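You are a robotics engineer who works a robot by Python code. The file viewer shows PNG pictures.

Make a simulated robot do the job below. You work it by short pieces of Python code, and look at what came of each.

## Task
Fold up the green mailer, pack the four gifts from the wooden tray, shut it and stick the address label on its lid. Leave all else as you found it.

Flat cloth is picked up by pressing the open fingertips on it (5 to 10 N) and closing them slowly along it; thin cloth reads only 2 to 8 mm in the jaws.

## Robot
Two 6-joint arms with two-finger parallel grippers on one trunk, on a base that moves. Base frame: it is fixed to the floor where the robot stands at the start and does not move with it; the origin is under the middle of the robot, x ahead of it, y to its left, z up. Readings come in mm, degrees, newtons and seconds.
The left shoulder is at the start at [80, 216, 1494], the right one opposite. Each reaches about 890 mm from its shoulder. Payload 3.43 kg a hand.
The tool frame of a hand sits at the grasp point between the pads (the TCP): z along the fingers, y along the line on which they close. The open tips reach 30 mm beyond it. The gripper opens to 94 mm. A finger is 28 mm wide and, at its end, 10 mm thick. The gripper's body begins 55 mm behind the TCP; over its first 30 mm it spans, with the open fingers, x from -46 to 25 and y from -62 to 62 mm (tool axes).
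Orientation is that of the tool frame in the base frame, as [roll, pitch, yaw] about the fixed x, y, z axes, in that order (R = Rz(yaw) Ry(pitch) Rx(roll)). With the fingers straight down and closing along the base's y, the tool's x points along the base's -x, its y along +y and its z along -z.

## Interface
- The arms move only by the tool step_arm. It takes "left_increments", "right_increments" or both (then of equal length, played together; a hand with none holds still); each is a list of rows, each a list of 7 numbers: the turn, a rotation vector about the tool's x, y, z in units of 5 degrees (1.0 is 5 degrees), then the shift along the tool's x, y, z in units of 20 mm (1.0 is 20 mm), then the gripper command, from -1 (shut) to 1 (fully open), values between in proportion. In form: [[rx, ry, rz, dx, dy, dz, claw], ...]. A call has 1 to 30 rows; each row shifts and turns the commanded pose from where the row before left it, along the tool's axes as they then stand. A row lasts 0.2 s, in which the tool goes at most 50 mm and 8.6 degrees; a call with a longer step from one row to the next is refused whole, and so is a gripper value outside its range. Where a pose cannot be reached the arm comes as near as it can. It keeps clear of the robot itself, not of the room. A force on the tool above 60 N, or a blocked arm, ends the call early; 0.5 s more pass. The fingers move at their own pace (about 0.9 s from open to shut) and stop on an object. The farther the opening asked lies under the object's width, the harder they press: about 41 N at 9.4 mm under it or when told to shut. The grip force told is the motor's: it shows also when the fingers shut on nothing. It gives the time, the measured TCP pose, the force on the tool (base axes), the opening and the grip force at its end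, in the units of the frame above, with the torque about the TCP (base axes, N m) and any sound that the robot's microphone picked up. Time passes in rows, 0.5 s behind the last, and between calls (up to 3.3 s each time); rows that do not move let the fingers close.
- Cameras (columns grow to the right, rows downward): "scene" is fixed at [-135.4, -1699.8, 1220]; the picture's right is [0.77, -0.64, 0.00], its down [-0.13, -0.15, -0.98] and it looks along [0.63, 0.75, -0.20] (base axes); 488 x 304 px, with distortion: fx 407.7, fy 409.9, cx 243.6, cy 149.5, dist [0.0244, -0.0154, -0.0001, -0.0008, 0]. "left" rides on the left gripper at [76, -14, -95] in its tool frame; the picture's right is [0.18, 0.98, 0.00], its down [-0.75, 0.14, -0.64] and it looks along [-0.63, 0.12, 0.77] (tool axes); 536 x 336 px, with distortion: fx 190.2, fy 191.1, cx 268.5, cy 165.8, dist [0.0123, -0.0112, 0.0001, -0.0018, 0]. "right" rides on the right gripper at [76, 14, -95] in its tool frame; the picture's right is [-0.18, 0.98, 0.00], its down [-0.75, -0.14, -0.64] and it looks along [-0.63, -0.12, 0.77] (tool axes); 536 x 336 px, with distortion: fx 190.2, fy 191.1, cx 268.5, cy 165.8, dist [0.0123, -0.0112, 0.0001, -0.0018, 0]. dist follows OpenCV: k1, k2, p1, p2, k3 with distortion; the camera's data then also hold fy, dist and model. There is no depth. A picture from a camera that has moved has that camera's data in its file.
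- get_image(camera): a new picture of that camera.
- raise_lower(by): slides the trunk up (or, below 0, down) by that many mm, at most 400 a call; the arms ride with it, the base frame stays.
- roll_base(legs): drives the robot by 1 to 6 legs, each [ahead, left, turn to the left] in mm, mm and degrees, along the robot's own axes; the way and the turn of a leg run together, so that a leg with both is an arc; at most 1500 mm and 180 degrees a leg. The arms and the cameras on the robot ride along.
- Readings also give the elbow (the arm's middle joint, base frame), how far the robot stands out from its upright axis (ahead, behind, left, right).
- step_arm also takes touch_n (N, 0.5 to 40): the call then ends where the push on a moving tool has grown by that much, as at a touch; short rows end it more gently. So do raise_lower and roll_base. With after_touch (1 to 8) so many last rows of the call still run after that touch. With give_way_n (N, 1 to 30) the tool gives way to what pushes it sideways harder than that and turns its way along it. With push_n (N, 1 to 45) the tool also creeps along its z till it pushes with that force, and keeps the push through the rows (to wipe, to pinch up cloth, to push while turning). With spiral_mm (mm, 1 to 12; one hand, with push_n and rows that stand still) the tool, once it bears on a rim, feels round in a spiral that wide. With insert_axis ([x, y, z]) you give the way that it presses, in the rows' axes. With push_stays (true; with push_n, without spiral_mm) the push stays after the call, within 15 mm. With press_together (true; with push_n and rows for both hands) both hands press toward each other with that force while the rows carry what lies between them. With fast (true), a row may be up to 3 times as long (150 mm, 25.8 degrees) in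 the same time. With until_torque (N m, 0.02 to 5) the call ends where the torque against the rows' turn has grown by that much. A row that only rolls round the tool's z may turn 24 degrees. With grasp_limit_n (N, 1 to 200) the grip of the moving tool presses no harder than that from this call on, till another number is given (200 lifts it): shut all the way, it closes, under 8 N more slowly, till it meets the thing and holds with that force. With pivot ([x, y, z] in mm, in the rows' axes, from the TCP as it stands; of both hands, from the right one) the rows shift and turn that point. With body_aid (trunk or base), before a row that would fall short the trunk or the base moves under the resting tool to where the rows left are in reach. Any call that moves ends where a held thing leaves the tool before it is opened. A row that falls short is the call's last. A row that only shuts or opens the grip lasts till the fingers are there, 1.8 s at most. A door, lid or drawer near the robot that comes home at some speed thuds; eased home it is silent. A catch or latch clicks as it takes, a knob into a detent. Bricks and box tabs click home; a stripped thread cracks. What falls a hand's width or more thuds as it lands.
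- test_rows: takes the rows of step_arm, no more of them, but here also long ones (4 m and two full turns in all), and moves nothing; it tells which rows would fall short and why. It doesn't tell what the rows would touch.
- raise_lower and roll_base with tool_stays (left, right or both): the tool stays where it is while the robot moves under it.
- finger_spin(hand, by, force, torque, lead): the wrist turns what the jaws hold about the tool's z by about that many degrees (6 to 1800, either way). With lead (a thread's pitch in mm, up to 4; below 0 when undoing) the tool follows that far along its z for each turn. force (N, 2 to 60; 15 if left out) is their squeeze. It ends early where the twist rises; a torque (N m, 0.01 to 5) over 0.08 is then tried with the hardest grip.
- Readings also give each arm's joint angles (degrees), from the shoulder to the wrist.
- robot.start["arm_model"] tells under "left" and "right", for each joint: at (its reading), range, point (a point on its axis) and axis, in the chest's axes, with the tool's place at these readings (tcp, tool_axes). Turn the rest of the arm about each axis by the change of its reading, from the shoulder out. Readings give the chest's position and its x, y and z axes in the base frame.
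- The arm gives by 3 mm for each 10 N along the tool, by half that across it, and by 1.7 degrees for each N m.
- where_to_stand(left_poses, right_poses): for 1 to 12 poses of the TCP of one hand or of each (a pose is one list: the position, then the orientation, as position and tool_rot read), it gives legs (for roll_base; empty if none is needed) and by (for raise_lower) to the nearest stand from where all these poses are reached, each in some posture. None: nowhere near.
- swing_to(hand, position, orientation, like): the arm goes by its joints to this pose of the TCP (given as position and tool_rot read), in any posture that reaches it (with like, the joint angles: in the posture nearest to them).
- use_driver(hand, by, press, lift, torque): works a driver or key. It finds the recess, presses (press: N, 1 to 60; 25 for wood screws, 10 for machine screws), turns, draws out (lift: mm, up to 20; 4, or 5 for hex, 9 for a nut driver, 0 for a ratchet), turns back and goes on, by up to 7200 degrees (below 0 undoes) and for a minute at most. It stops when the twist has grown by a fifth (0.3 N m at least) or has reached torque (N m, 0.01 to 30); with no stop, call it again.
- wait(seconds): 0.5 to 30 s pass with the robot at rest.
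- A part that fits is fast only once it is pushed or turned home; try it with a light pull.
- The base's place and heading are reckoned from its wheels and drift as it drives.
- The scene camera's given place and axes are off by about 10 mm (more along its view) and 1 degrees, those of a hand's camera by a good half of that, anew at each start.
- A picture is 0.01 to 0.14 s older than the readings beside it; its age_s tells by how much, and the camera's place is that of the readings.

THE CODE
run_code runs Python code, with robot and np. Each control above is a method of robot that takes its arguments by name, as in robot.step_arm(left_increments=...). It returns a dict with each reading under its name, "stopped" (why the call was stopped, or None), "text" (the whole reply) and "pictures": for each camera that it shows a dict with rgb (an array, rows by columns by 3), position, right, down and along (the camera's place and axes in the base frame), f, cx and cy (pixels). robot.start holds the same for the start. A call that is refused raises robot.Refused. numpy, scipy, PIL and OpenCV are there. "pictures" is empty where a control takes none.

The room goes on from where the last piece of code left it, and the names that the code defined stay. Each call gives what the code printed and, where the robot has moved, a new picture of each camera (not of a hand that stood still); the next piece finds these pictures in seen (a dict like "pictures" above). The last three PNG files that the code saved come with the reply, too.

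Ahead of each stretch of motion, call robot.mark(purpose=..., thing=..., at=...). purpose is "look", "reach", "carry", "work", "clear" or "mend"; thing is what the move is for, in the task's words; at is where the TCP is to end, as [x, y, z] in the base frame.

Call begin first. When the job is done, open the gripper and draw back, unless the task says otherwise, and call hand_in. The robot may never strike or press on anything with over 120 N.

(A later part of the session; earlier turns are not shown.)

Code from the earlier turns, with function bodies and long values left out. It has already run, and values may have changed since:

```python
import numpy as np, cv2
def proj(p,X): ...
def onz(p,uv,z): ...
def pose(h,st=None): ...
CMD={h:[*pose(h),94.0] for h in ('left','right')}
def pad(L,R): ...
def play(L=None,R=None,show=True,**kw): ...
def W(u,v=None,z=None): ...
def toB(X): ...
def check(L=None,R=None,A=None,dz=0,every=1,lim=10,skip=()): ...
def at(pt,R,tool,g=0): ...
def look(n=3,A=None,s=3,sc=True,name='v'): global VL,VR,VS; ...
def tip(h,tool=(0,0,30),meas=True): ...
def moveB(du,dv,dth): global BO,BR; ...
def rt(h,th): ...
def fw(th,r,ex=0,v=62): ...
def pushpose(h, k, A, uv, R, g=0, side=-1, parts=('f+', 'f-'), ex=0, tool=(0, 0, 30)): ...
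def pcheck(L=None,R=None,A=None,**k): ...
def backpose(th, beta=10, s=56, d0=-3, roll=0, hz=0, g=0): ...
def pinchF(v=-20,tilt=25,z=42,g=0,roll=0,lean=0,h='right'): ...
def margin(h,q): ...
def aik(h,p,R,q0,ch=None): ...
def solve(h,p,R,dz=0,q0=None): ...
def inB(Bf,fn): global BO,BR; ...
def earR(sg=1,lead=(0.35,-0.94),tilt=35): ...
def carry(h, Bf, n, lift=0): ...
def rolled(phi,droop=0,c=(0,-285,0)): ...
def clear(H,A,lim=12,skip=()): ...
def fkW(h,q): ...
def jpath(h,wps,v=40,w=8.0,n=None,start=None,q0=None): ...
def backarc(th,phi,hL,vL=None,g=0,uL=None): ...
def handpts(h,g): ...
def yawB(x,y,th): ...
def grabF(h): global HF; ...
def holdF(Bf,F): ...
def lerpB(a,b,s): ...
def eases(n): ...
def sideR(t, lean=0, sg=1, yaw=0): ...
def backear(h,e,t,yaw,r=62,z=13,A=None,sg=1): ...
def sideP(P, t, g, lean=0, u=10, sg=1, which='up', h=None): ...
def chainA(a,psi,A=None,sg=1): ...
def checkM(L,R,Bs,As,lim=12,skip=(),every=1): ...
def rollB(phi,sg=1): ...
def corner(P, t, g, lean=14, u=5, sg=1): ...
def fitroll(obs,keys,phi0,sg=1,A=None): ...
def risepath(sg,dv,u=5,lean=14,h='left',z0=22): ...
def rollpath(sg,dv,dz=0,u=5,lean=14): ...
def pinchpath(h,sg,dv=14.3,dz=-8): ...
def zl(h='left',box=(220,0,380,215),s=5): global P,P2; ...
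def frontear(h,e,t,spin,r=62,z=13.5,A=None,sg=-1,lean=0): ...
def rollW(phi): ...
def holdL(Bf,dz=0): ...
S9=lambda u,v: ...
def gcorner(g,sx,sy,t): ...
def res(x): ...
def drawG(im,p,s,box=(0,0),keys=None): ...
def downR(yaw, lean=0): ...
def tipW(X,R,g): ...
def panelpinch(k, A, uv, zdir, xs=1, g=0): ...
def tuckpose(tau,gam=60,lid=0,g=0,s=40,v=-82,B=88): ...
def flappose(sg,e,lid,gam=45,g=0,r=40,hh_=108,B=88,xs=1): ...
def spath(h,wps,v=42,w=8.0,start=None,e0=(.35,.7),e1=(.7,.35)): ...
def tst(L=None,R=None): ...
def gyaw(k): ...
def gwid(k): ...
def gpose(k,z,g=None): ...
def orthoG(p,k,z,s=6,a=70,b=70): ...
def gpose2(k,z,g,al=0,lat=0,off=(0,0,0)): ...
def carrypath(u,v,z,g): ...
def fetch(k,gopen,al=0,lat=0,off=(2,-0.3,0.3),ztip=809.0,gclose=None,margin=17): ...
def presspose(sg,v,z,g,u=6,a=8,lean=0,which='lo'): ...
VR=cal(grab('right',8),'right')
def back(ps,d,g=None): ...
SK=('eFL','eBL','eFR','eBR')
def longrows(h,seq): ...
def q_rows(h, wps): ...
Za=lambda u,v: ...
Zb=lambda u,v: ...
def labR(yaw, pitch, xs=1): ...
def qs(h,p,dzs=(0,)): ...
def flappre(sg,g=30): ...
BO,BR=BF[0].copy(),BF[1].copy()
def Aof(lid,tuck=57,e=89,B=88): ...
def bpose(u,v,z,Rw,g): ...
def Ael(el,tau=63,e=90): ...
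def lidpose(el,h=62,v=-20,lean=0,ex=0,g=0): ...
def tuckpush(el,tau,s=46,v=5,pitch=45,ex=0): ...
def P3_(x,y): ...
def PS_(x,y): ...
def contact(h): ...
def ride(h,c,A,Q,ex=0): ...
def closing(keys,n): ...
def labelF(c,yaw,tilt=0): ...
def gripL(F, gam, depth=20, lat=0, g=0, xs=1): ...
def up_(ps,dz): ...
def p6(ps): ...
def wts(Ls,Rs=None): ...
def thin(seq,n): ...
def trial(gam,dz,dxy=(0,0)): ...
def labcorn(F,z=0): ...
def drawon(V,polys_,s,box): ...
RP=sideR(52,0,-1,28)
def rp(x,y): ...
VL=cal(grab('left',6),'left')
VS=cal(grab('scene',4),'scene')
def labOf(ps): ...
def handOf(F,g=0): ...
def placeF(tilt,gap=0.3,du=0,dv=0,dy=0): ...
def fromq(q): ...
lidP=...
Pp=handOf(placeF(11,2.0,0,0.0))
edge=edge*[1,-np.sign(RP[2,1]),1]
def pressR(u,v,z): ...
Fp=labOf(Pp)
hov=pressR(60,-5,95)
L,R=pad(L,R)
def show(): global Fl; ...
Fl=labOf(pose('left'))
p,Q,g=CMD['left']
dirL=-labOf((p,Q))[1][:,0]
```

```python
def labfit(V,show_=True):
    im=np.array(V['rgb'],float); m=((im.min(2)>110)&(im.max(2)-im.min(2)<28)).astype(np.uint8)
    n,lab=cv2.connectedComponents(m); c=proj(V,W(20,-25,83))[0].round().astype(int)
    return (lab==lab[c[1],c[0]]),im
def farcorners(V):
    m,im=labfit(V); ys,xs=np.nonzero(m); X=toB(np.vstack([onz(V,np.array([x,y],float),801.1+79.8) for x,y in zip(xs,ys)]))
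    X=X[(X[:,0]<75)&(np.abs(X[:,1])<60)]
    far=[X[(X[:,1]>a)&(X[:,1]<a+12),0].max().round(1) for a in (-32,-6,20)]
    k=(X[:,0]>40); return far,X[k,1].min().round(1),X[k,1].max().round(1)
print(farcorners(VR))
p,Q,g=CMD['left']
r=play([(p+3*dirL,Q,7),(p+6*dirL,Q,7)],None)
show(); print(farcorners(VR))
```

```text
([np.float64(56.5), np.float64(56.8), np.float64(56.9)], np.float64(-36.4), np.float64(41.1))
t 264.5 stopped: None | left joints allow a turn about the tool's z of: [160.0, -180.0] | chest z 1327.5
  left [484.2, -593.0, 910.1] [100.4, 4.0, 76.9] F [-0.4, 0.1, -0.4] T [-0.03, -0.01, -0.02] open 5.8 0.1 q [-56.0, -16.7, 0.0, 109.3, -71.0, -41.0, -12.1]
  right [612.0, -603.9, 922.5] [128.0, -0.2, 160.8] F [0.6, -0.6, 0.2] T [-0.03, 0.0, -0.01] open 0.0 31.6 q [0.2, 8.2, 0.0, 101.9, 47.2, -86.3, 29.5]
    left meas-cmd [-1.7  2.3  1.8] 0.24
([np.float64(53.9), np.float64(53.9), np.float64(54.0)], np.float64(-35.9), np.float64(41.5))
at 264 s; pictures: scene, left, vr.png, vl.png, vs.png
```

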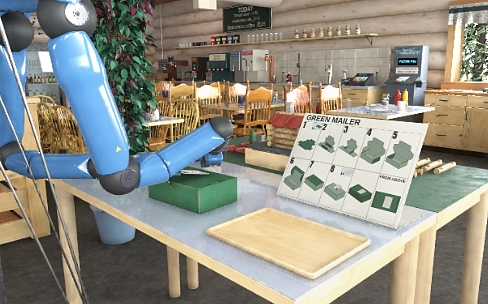

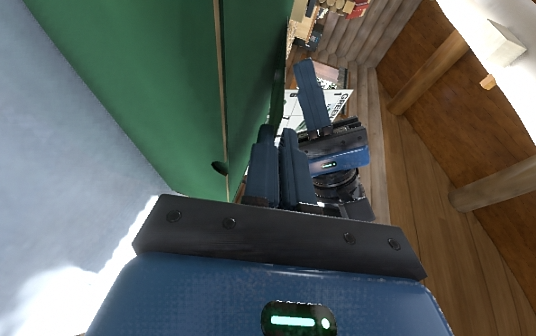

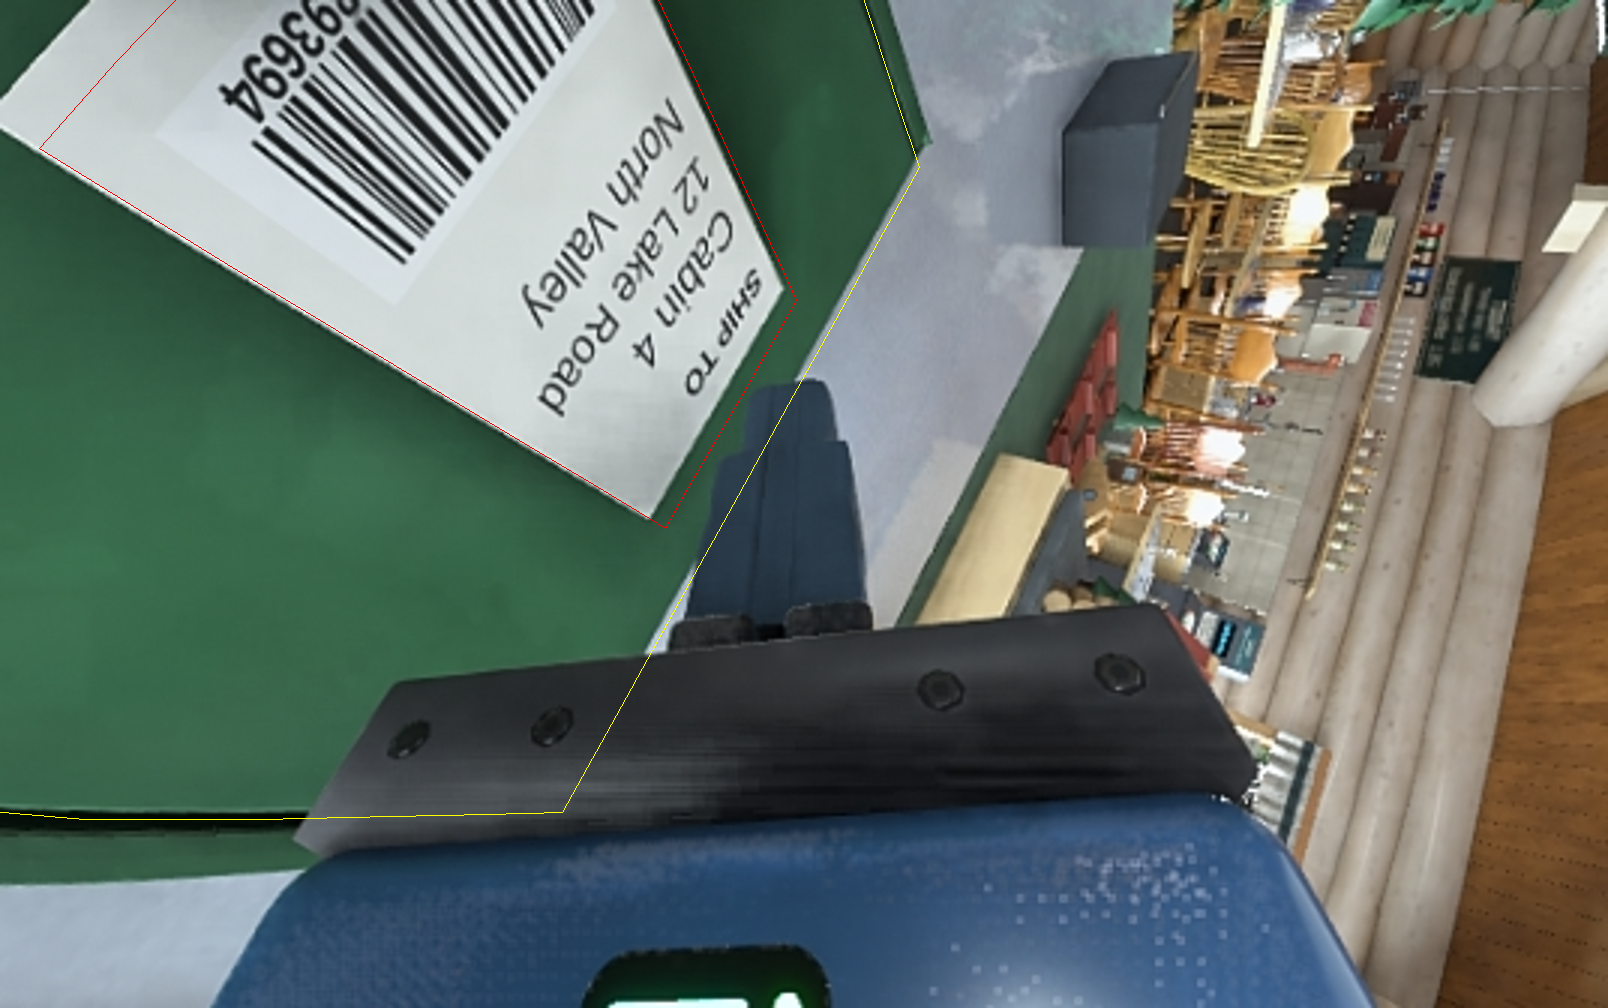

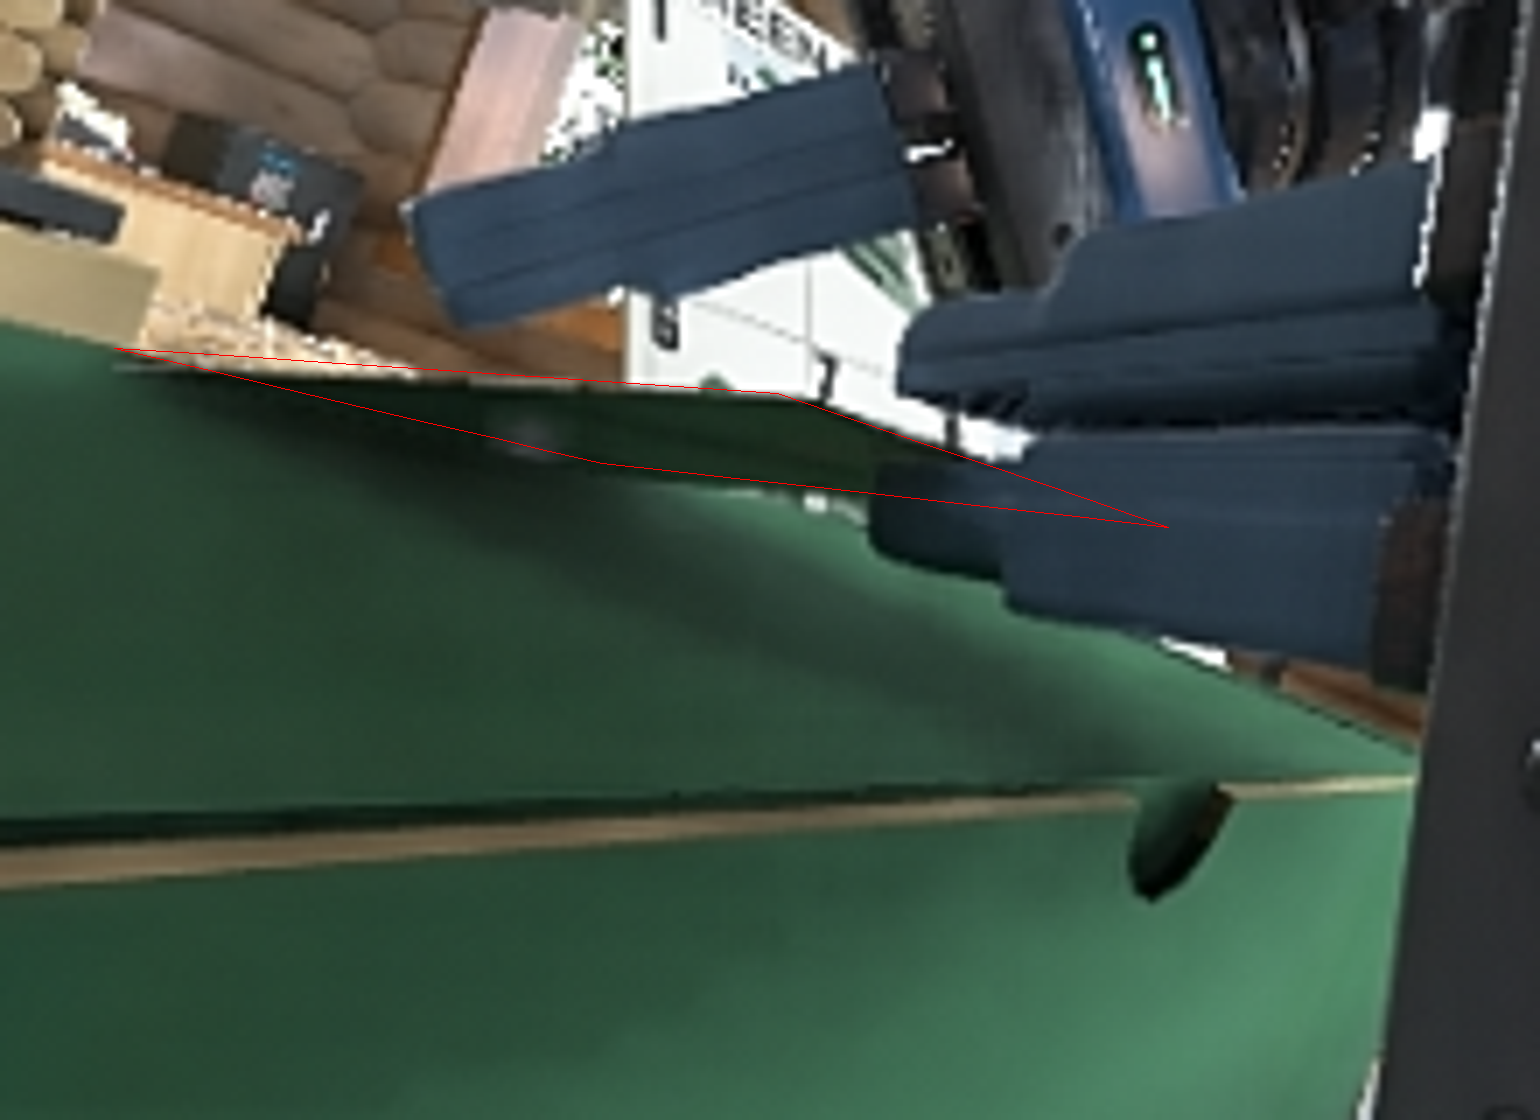

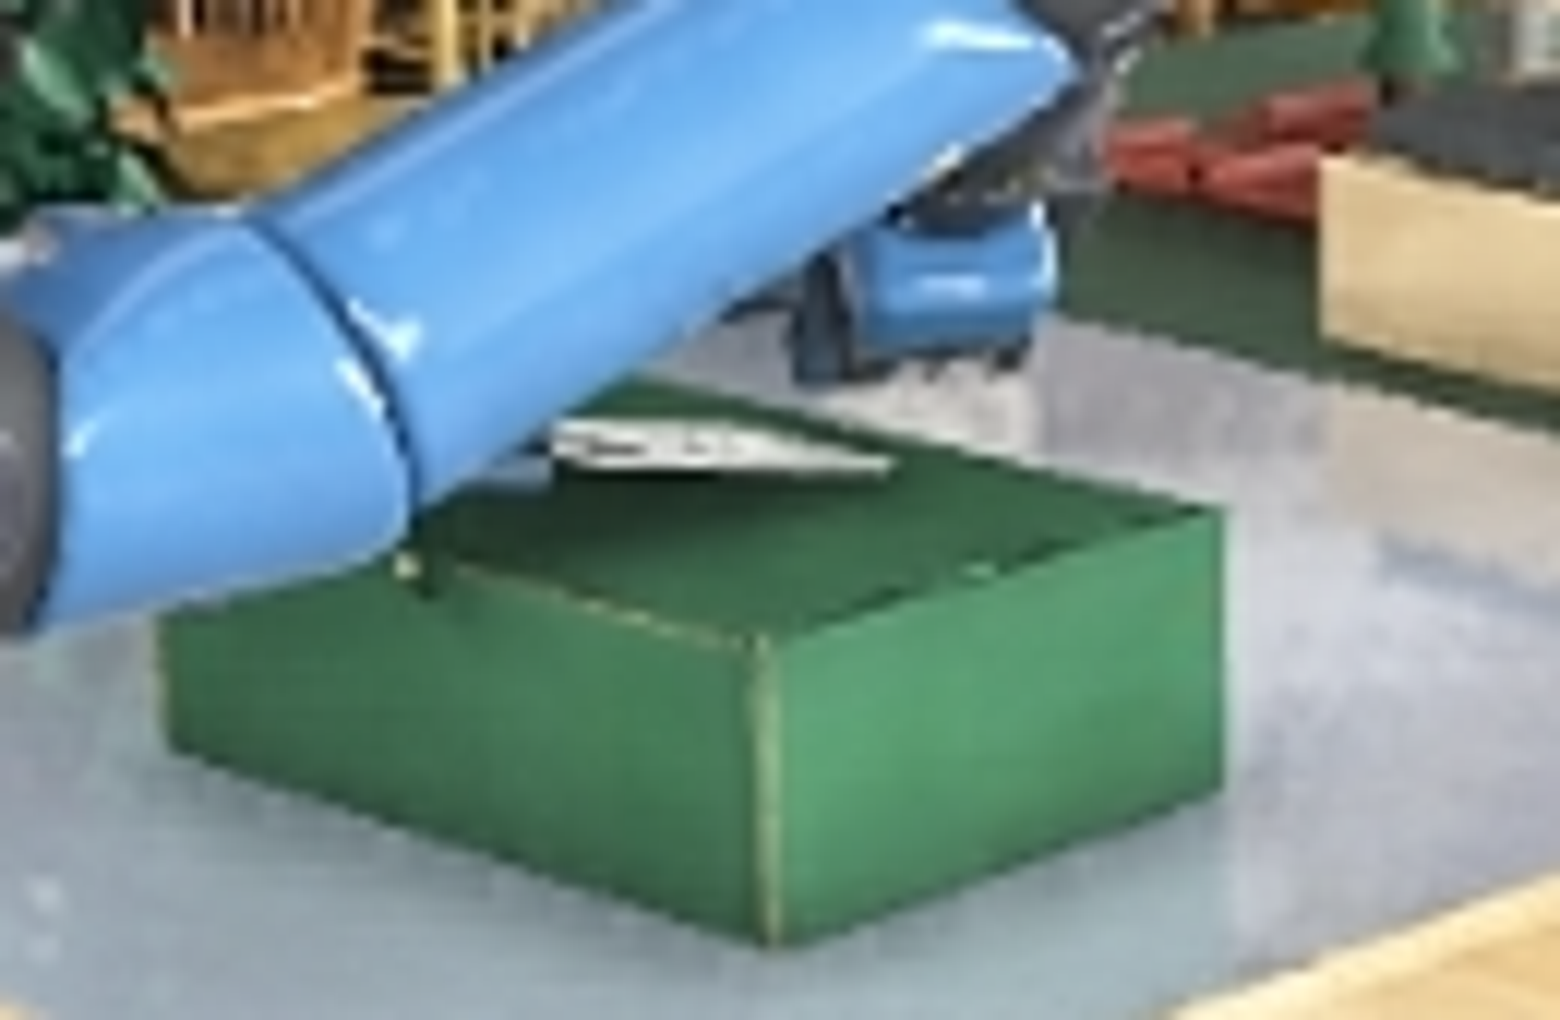

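```python
p,Q,g=CMD['right']
robot.mark(purpose='work',thing='address label',at=(p+BR@np.array([-3,0,-14.])).round().tolist())
R=[(p+BR@np.array(d,float),Q,0) for d in [(-1.5,0,-4),(-3,0,-8),(-3,0,-10.5)]+[(-3,0,-10.5-0.7*i) for i in range(1,11)]]
r=play(None,R,touch_n=1.5)
print(tip('right',edge+[14,0,0]).round(1))
show(); print(farcorners(VR))
```

```text
t 267.1 stopped: stopped in row 11 (right hand): the force on the tool changed by as much as was asked; the commanded pose now lies on the row's line, as far along as the tool got | right joints allow a turn about the tool's z of: [140.0, -200.0] / stopped in row 11 (right hand): the force on the tool changed by as much as was asked; the commanded pose now lies on the row's line, as far along as the tool got | chest z 1327.5
  left [484.3, -592.7, 909.8] [100.4, 4.0, 76.9] F [-0.5, -0.1, -0.7] T [-0.04, 0.01, -0.01] open 5.8 0.8 q [-56.0, -16.7, 0.0, 109.2, -71.0, -40.9, -12.1]
  right [609.3, -605.6, 907.5] [128.0, -0.3, 160.8] F [0.4, 0.4, 1.0] T [0.02, -0.01, -0.01] open 0.0 31.3 q [0.5, 7.3, 0.0, 100.4, 47.4, -84.8, 27.6]
    right meas-cmd [-1.3  0.9  2.6] 0.3
[43.3  2.7 80.1]
([np.float64(53.8), np.float64(48.7), np.float64(54.3)], np.float64(-36.7), np.float64(40.7))
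at 267 s; pictures: scene, right, vr.png, vl.png, vs.png
```

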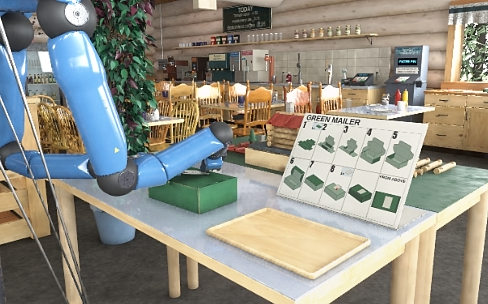

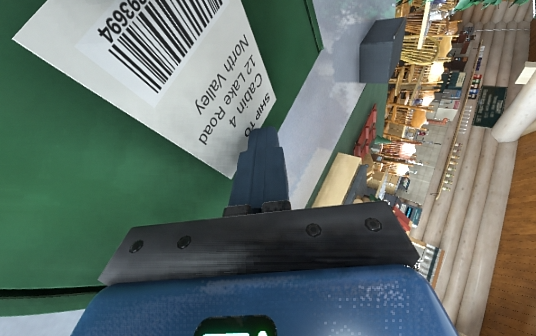

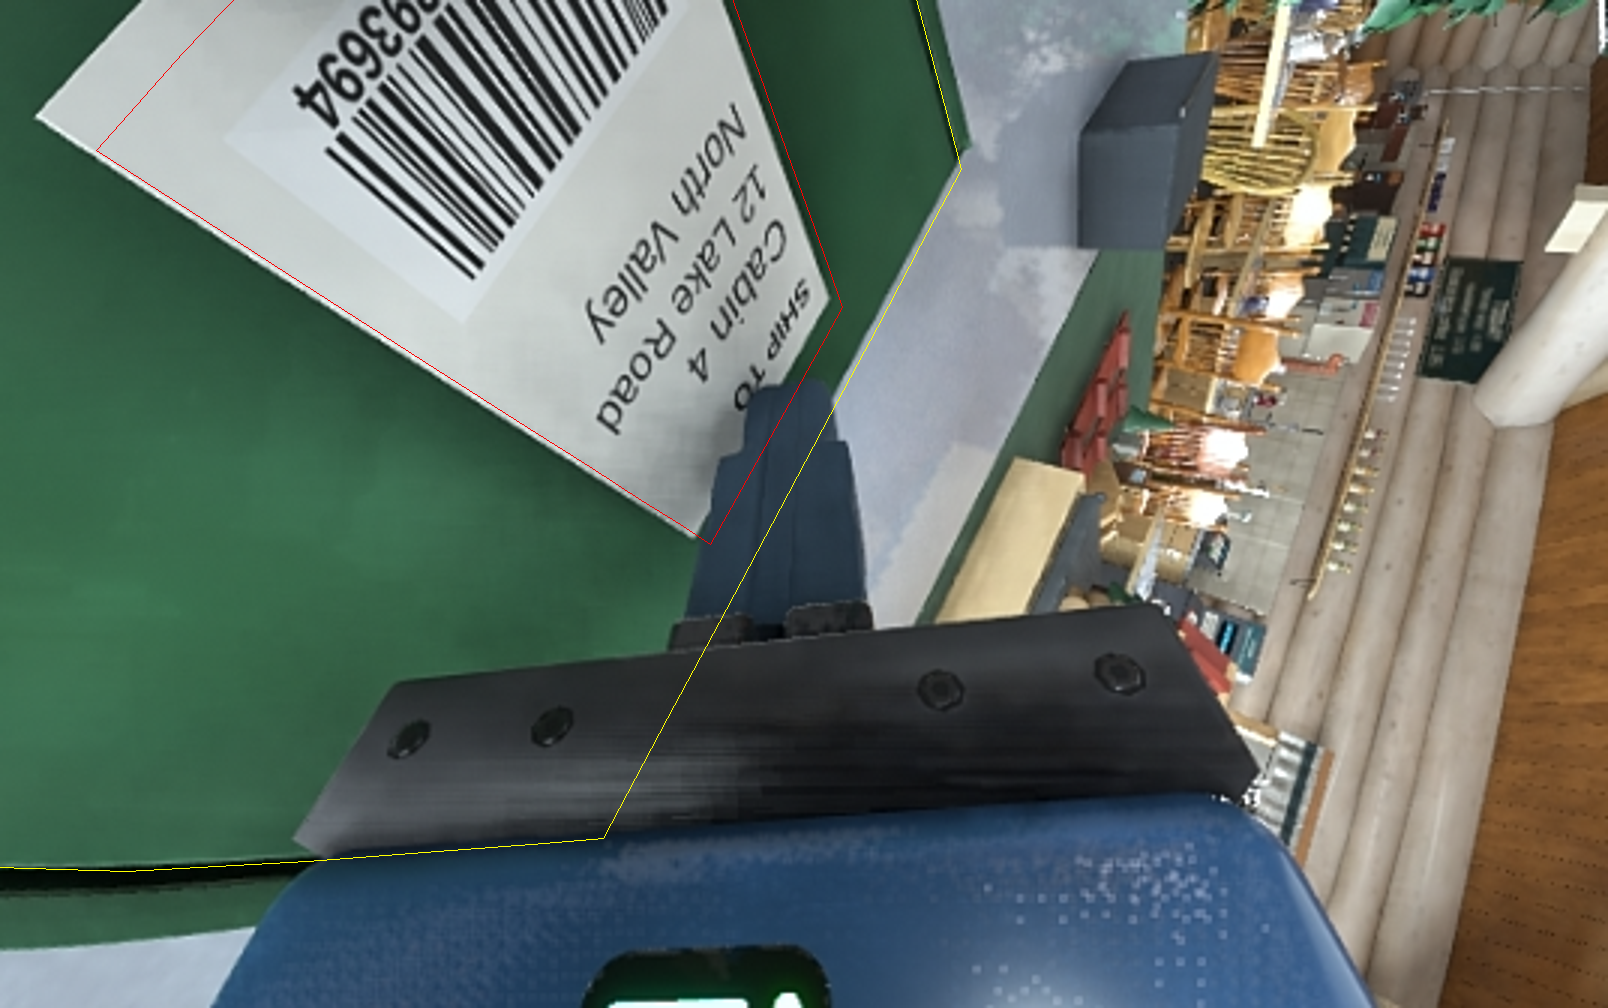

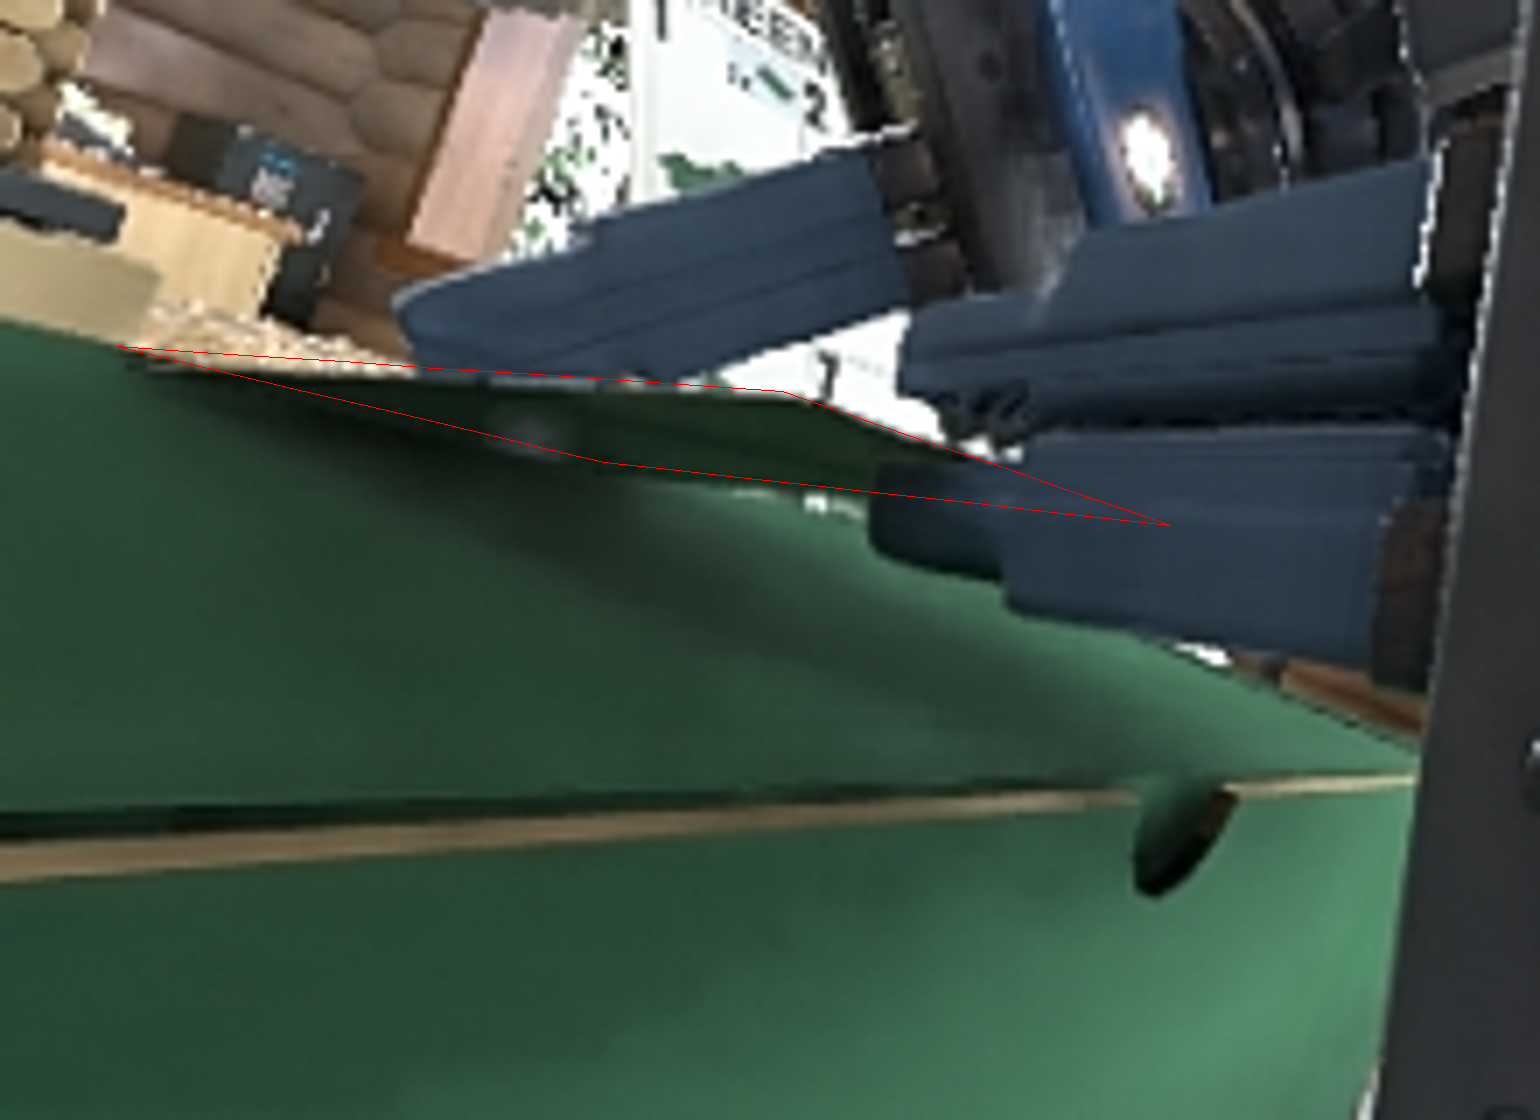

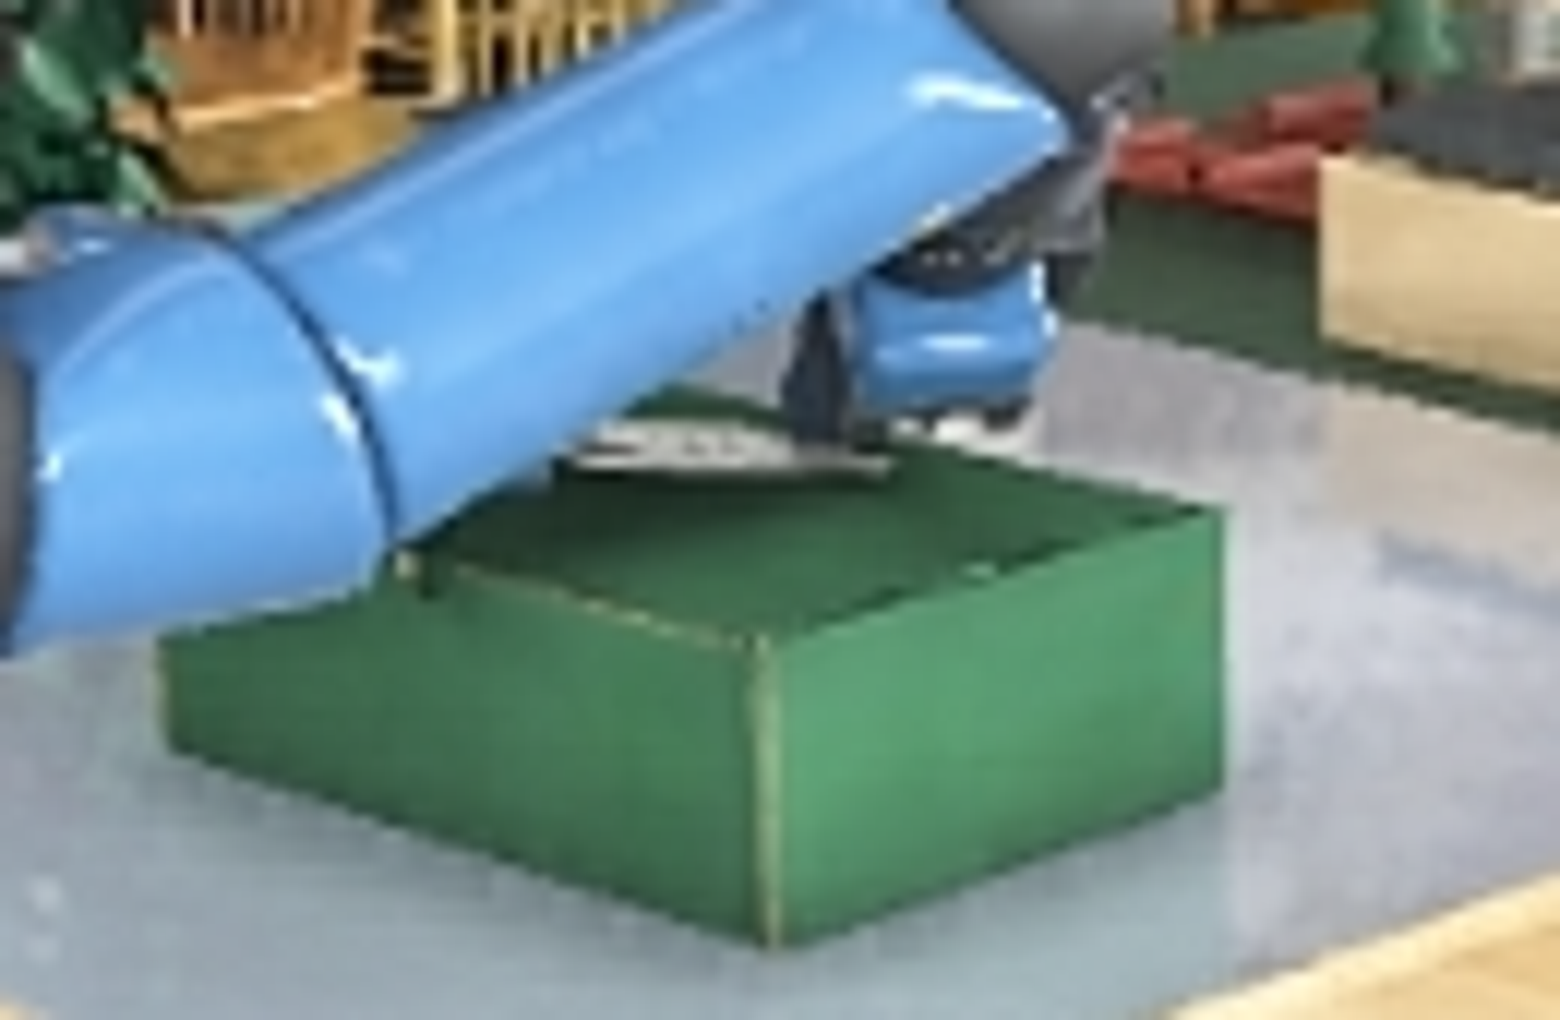

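```python
p,Q,g=CMD['left']; z=Q[:,2]
L=[(p-d*z,Q,7) for d in (4,11,19,28)]
L+=spath('left',[(p-38*z+BR@np.array([0,22,6.]),Q,7),(p-42*z+BR@np.array([0,60,14.]),Q,7)],v=20,start=L[-1],e0=(.6,))
pr,Qr,_=CMD['right']
R=[(pr+[0,0,-0.6],Qr,0)]*len(L)
if tst(L,R):
    robot.mark(purpose='clear',thing='address label',at=L[-1][0].round().tolist())
    r=play(L,R)
    Fl=(W(54-56.5,2.3,79.8),BR)
    show(); print(farcorners(VR))
    drawon(VL,[],6,(130,0,370,260)).rotate(90,expand=True).save('vl.png')
```

```text
every row is in reach
t 269.2 stopped: None | left joints allow a turn about the tool's z of: [160.0, -180.0] / right joints allow a turn about the tool's z of: [140.0, -200.0] | chest z 1327.5
  left [435.9, -524.4, 930.8] [100.4, 4.0, 76.9] F [-0.4, 0.6, 0.0] T [-0.02, -0.02, 0.02] open 5.8 0.0 q [-55.2, -30.7, 0.0, 122.1, -71.8, -39.8, -11.0]
  right [609.4, -605.5, 907.3] [127.9, -0.3, 160.7] F [-0.3, -0.7, 0.4] T [0.03, -0.02, 0.03] open 0.0 31.4 q [0.4, 7.3, 0.0, 100.4, 47.4, -84.8, 27.5]
    left meas-cmd [-0.7  1.7  1.1] 0.24
    right meas-cmd [0.1 0.1 0.4] 0.14
([np.float64(53.6), np.float64(48.5), np.float64(54.1)], np.float64(-36.9), np.float64(37.8))
at 269 s; pictures: scene, left, vr.png, vs.png, vl.png
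```

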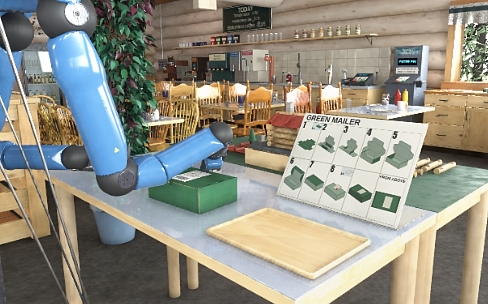

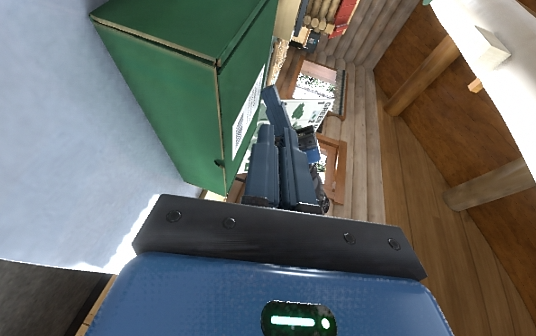

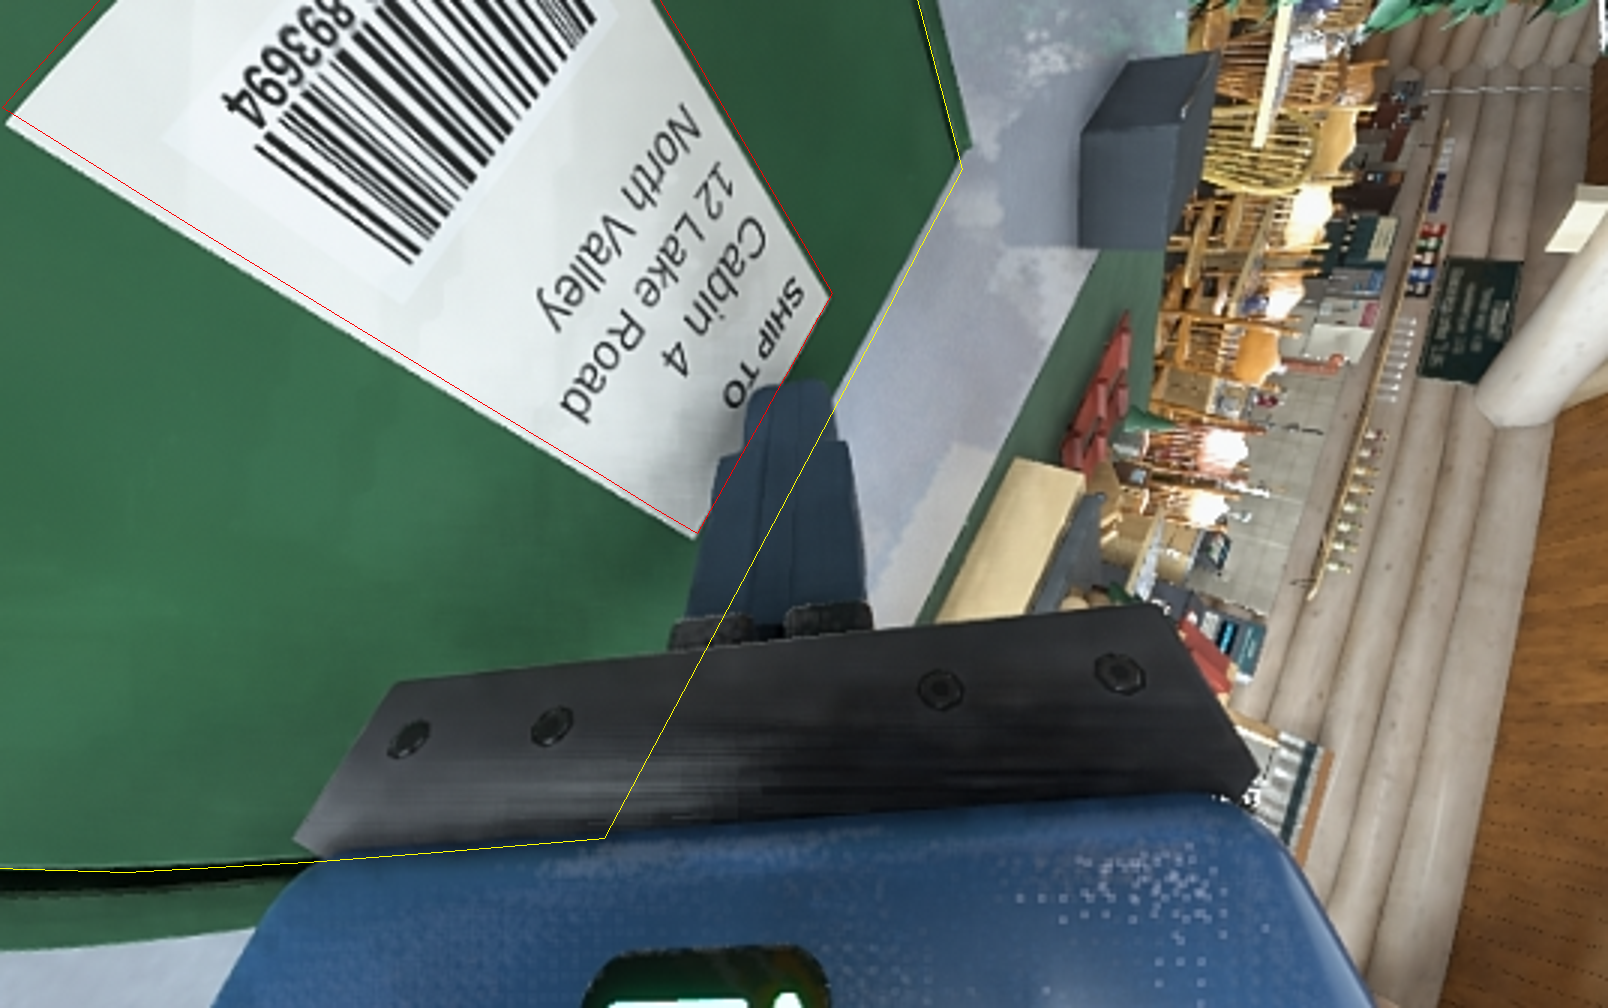

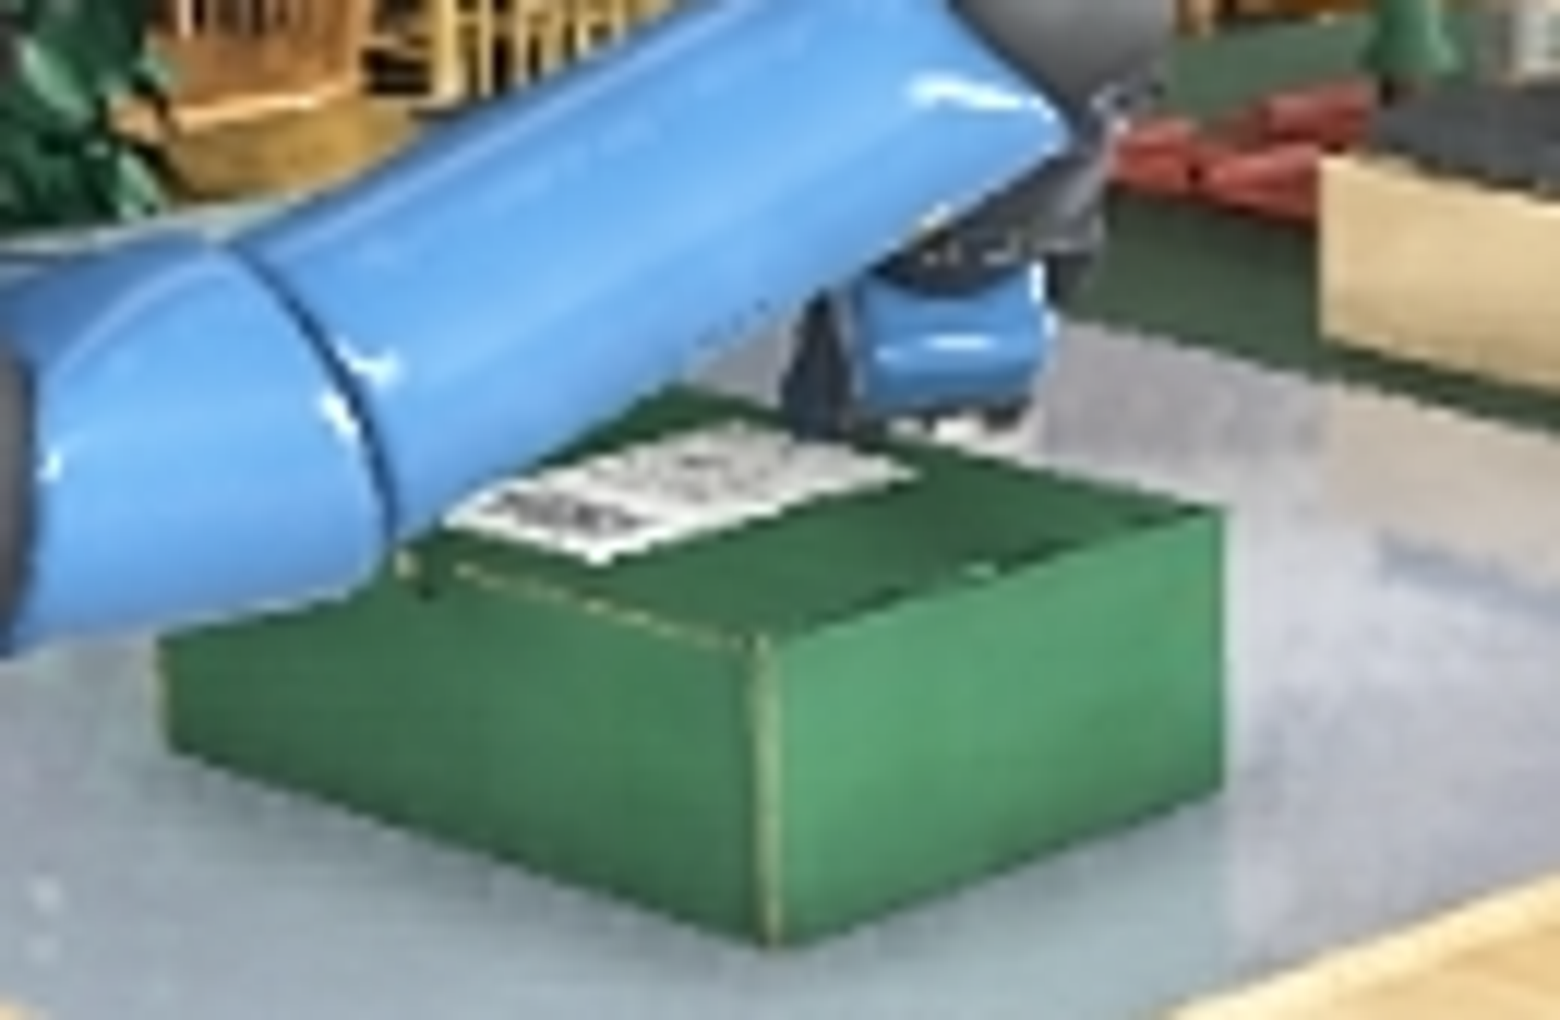

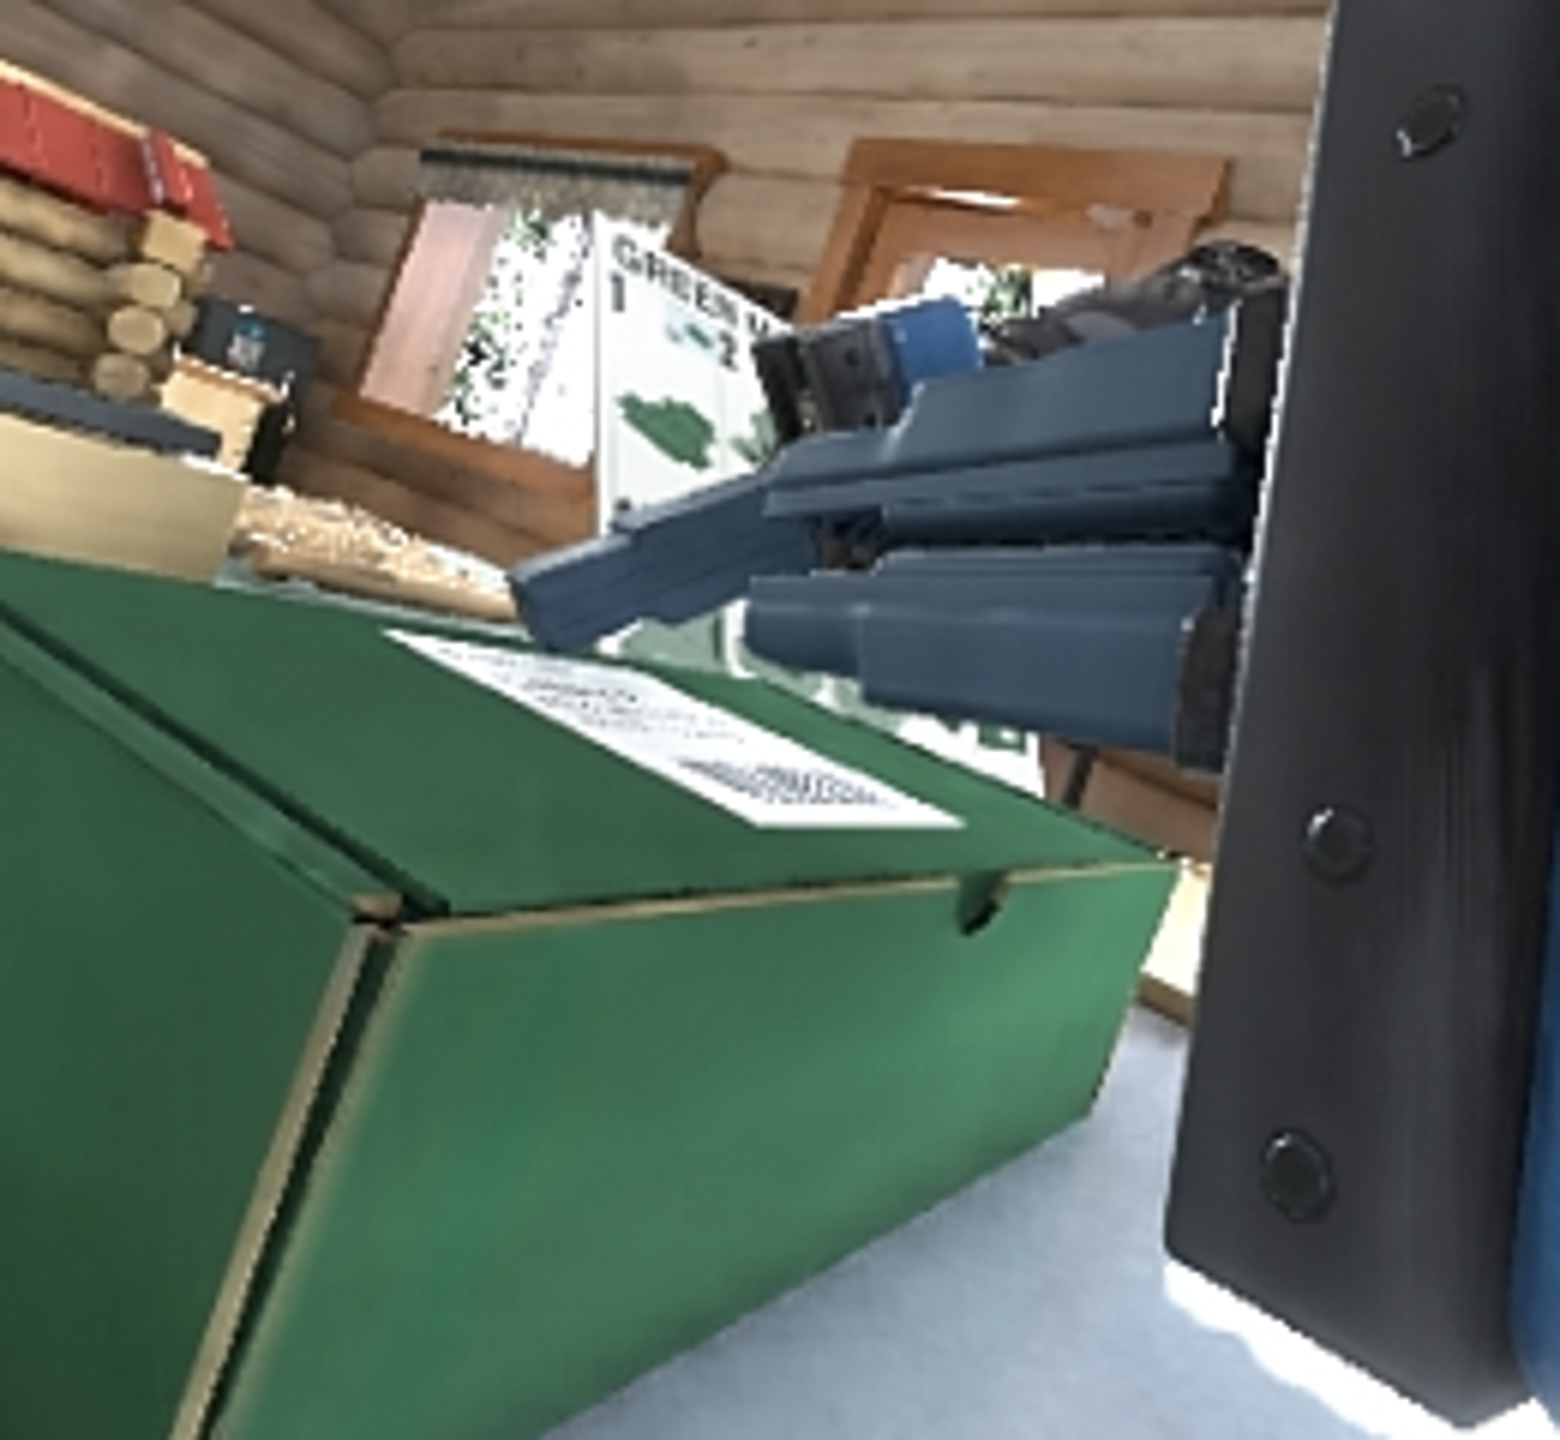

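```python
def stamp(u,v,f,zend,step=1.0,z0=80.5,hop=86):
    c=tip('right',edge,False)
    R=[pressR(c[0]+(u-c[0])*0.15,c[1]+(v-c[1])*0.15,hop-2),pressR(c[0]+(u-c[0])*0.6,c[1]+(v-c[1])*0.6,hop),pressR(u,v,hop-2),pressR(u,v,z0)]
    robot.mark(purpose='work',thing='address label',at=pressR(u,v,79)[0].round().tolist())
    play(None,R,show=False) if False else None
    R+=[pressR(u,v,z) for z in np.arange(z0-step,zend-1e-6,-step)]
    r=play(None,R,touch_n=f); print('edge',tip('right',edge).round(1)); return r
r=stamp(38,0,9,70,step=1.5)
show(); drawon(VL,[],6,(130,0,370,260)).rotate(90,expand=True).save('vl.png')
```

```text
t 272.2 stopped: stopped in row 11 (right hand): the force on the tool changed by as much as was asked; the commanded pose now lies on the row's line, as far along as the tool got | right joints allow a turn about the tool's z of: [140.0, -200.0] / stopped in row 11 (right hand): the force on the tool changed by as much as was asked; the commanded pose now lies on the row's line, as far along as the tool got | chest z 1327.8
  left [435.6, -524.5, 930.6] [100.4, 4.0, 76.9] F [-0.1, -0.4, 0.3] T [-0.01, -0.01, 0.0] open 5.8 0.1 q [-55.2, -30.6, 0.0, 122.1, -71.9, -39.8, -10.9]
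  right [591.7, -605.2, 905.2] [127.5, 0.4, 160.9] F [-0.1, 0.3, 2.3] T [0.03, -0.09, 0.01] open 0.0 32.3 q [0.4, 4.2, 0.0, 103.3, 47.6, -84.1, 26.9]
    right meas-cmd [ 0.6 -0.8  7.8] 0.65
edge [38.7 -0.7 77.9]
at 272 s; pictures: scene, right, vr.png, vs.png, vl.png
```

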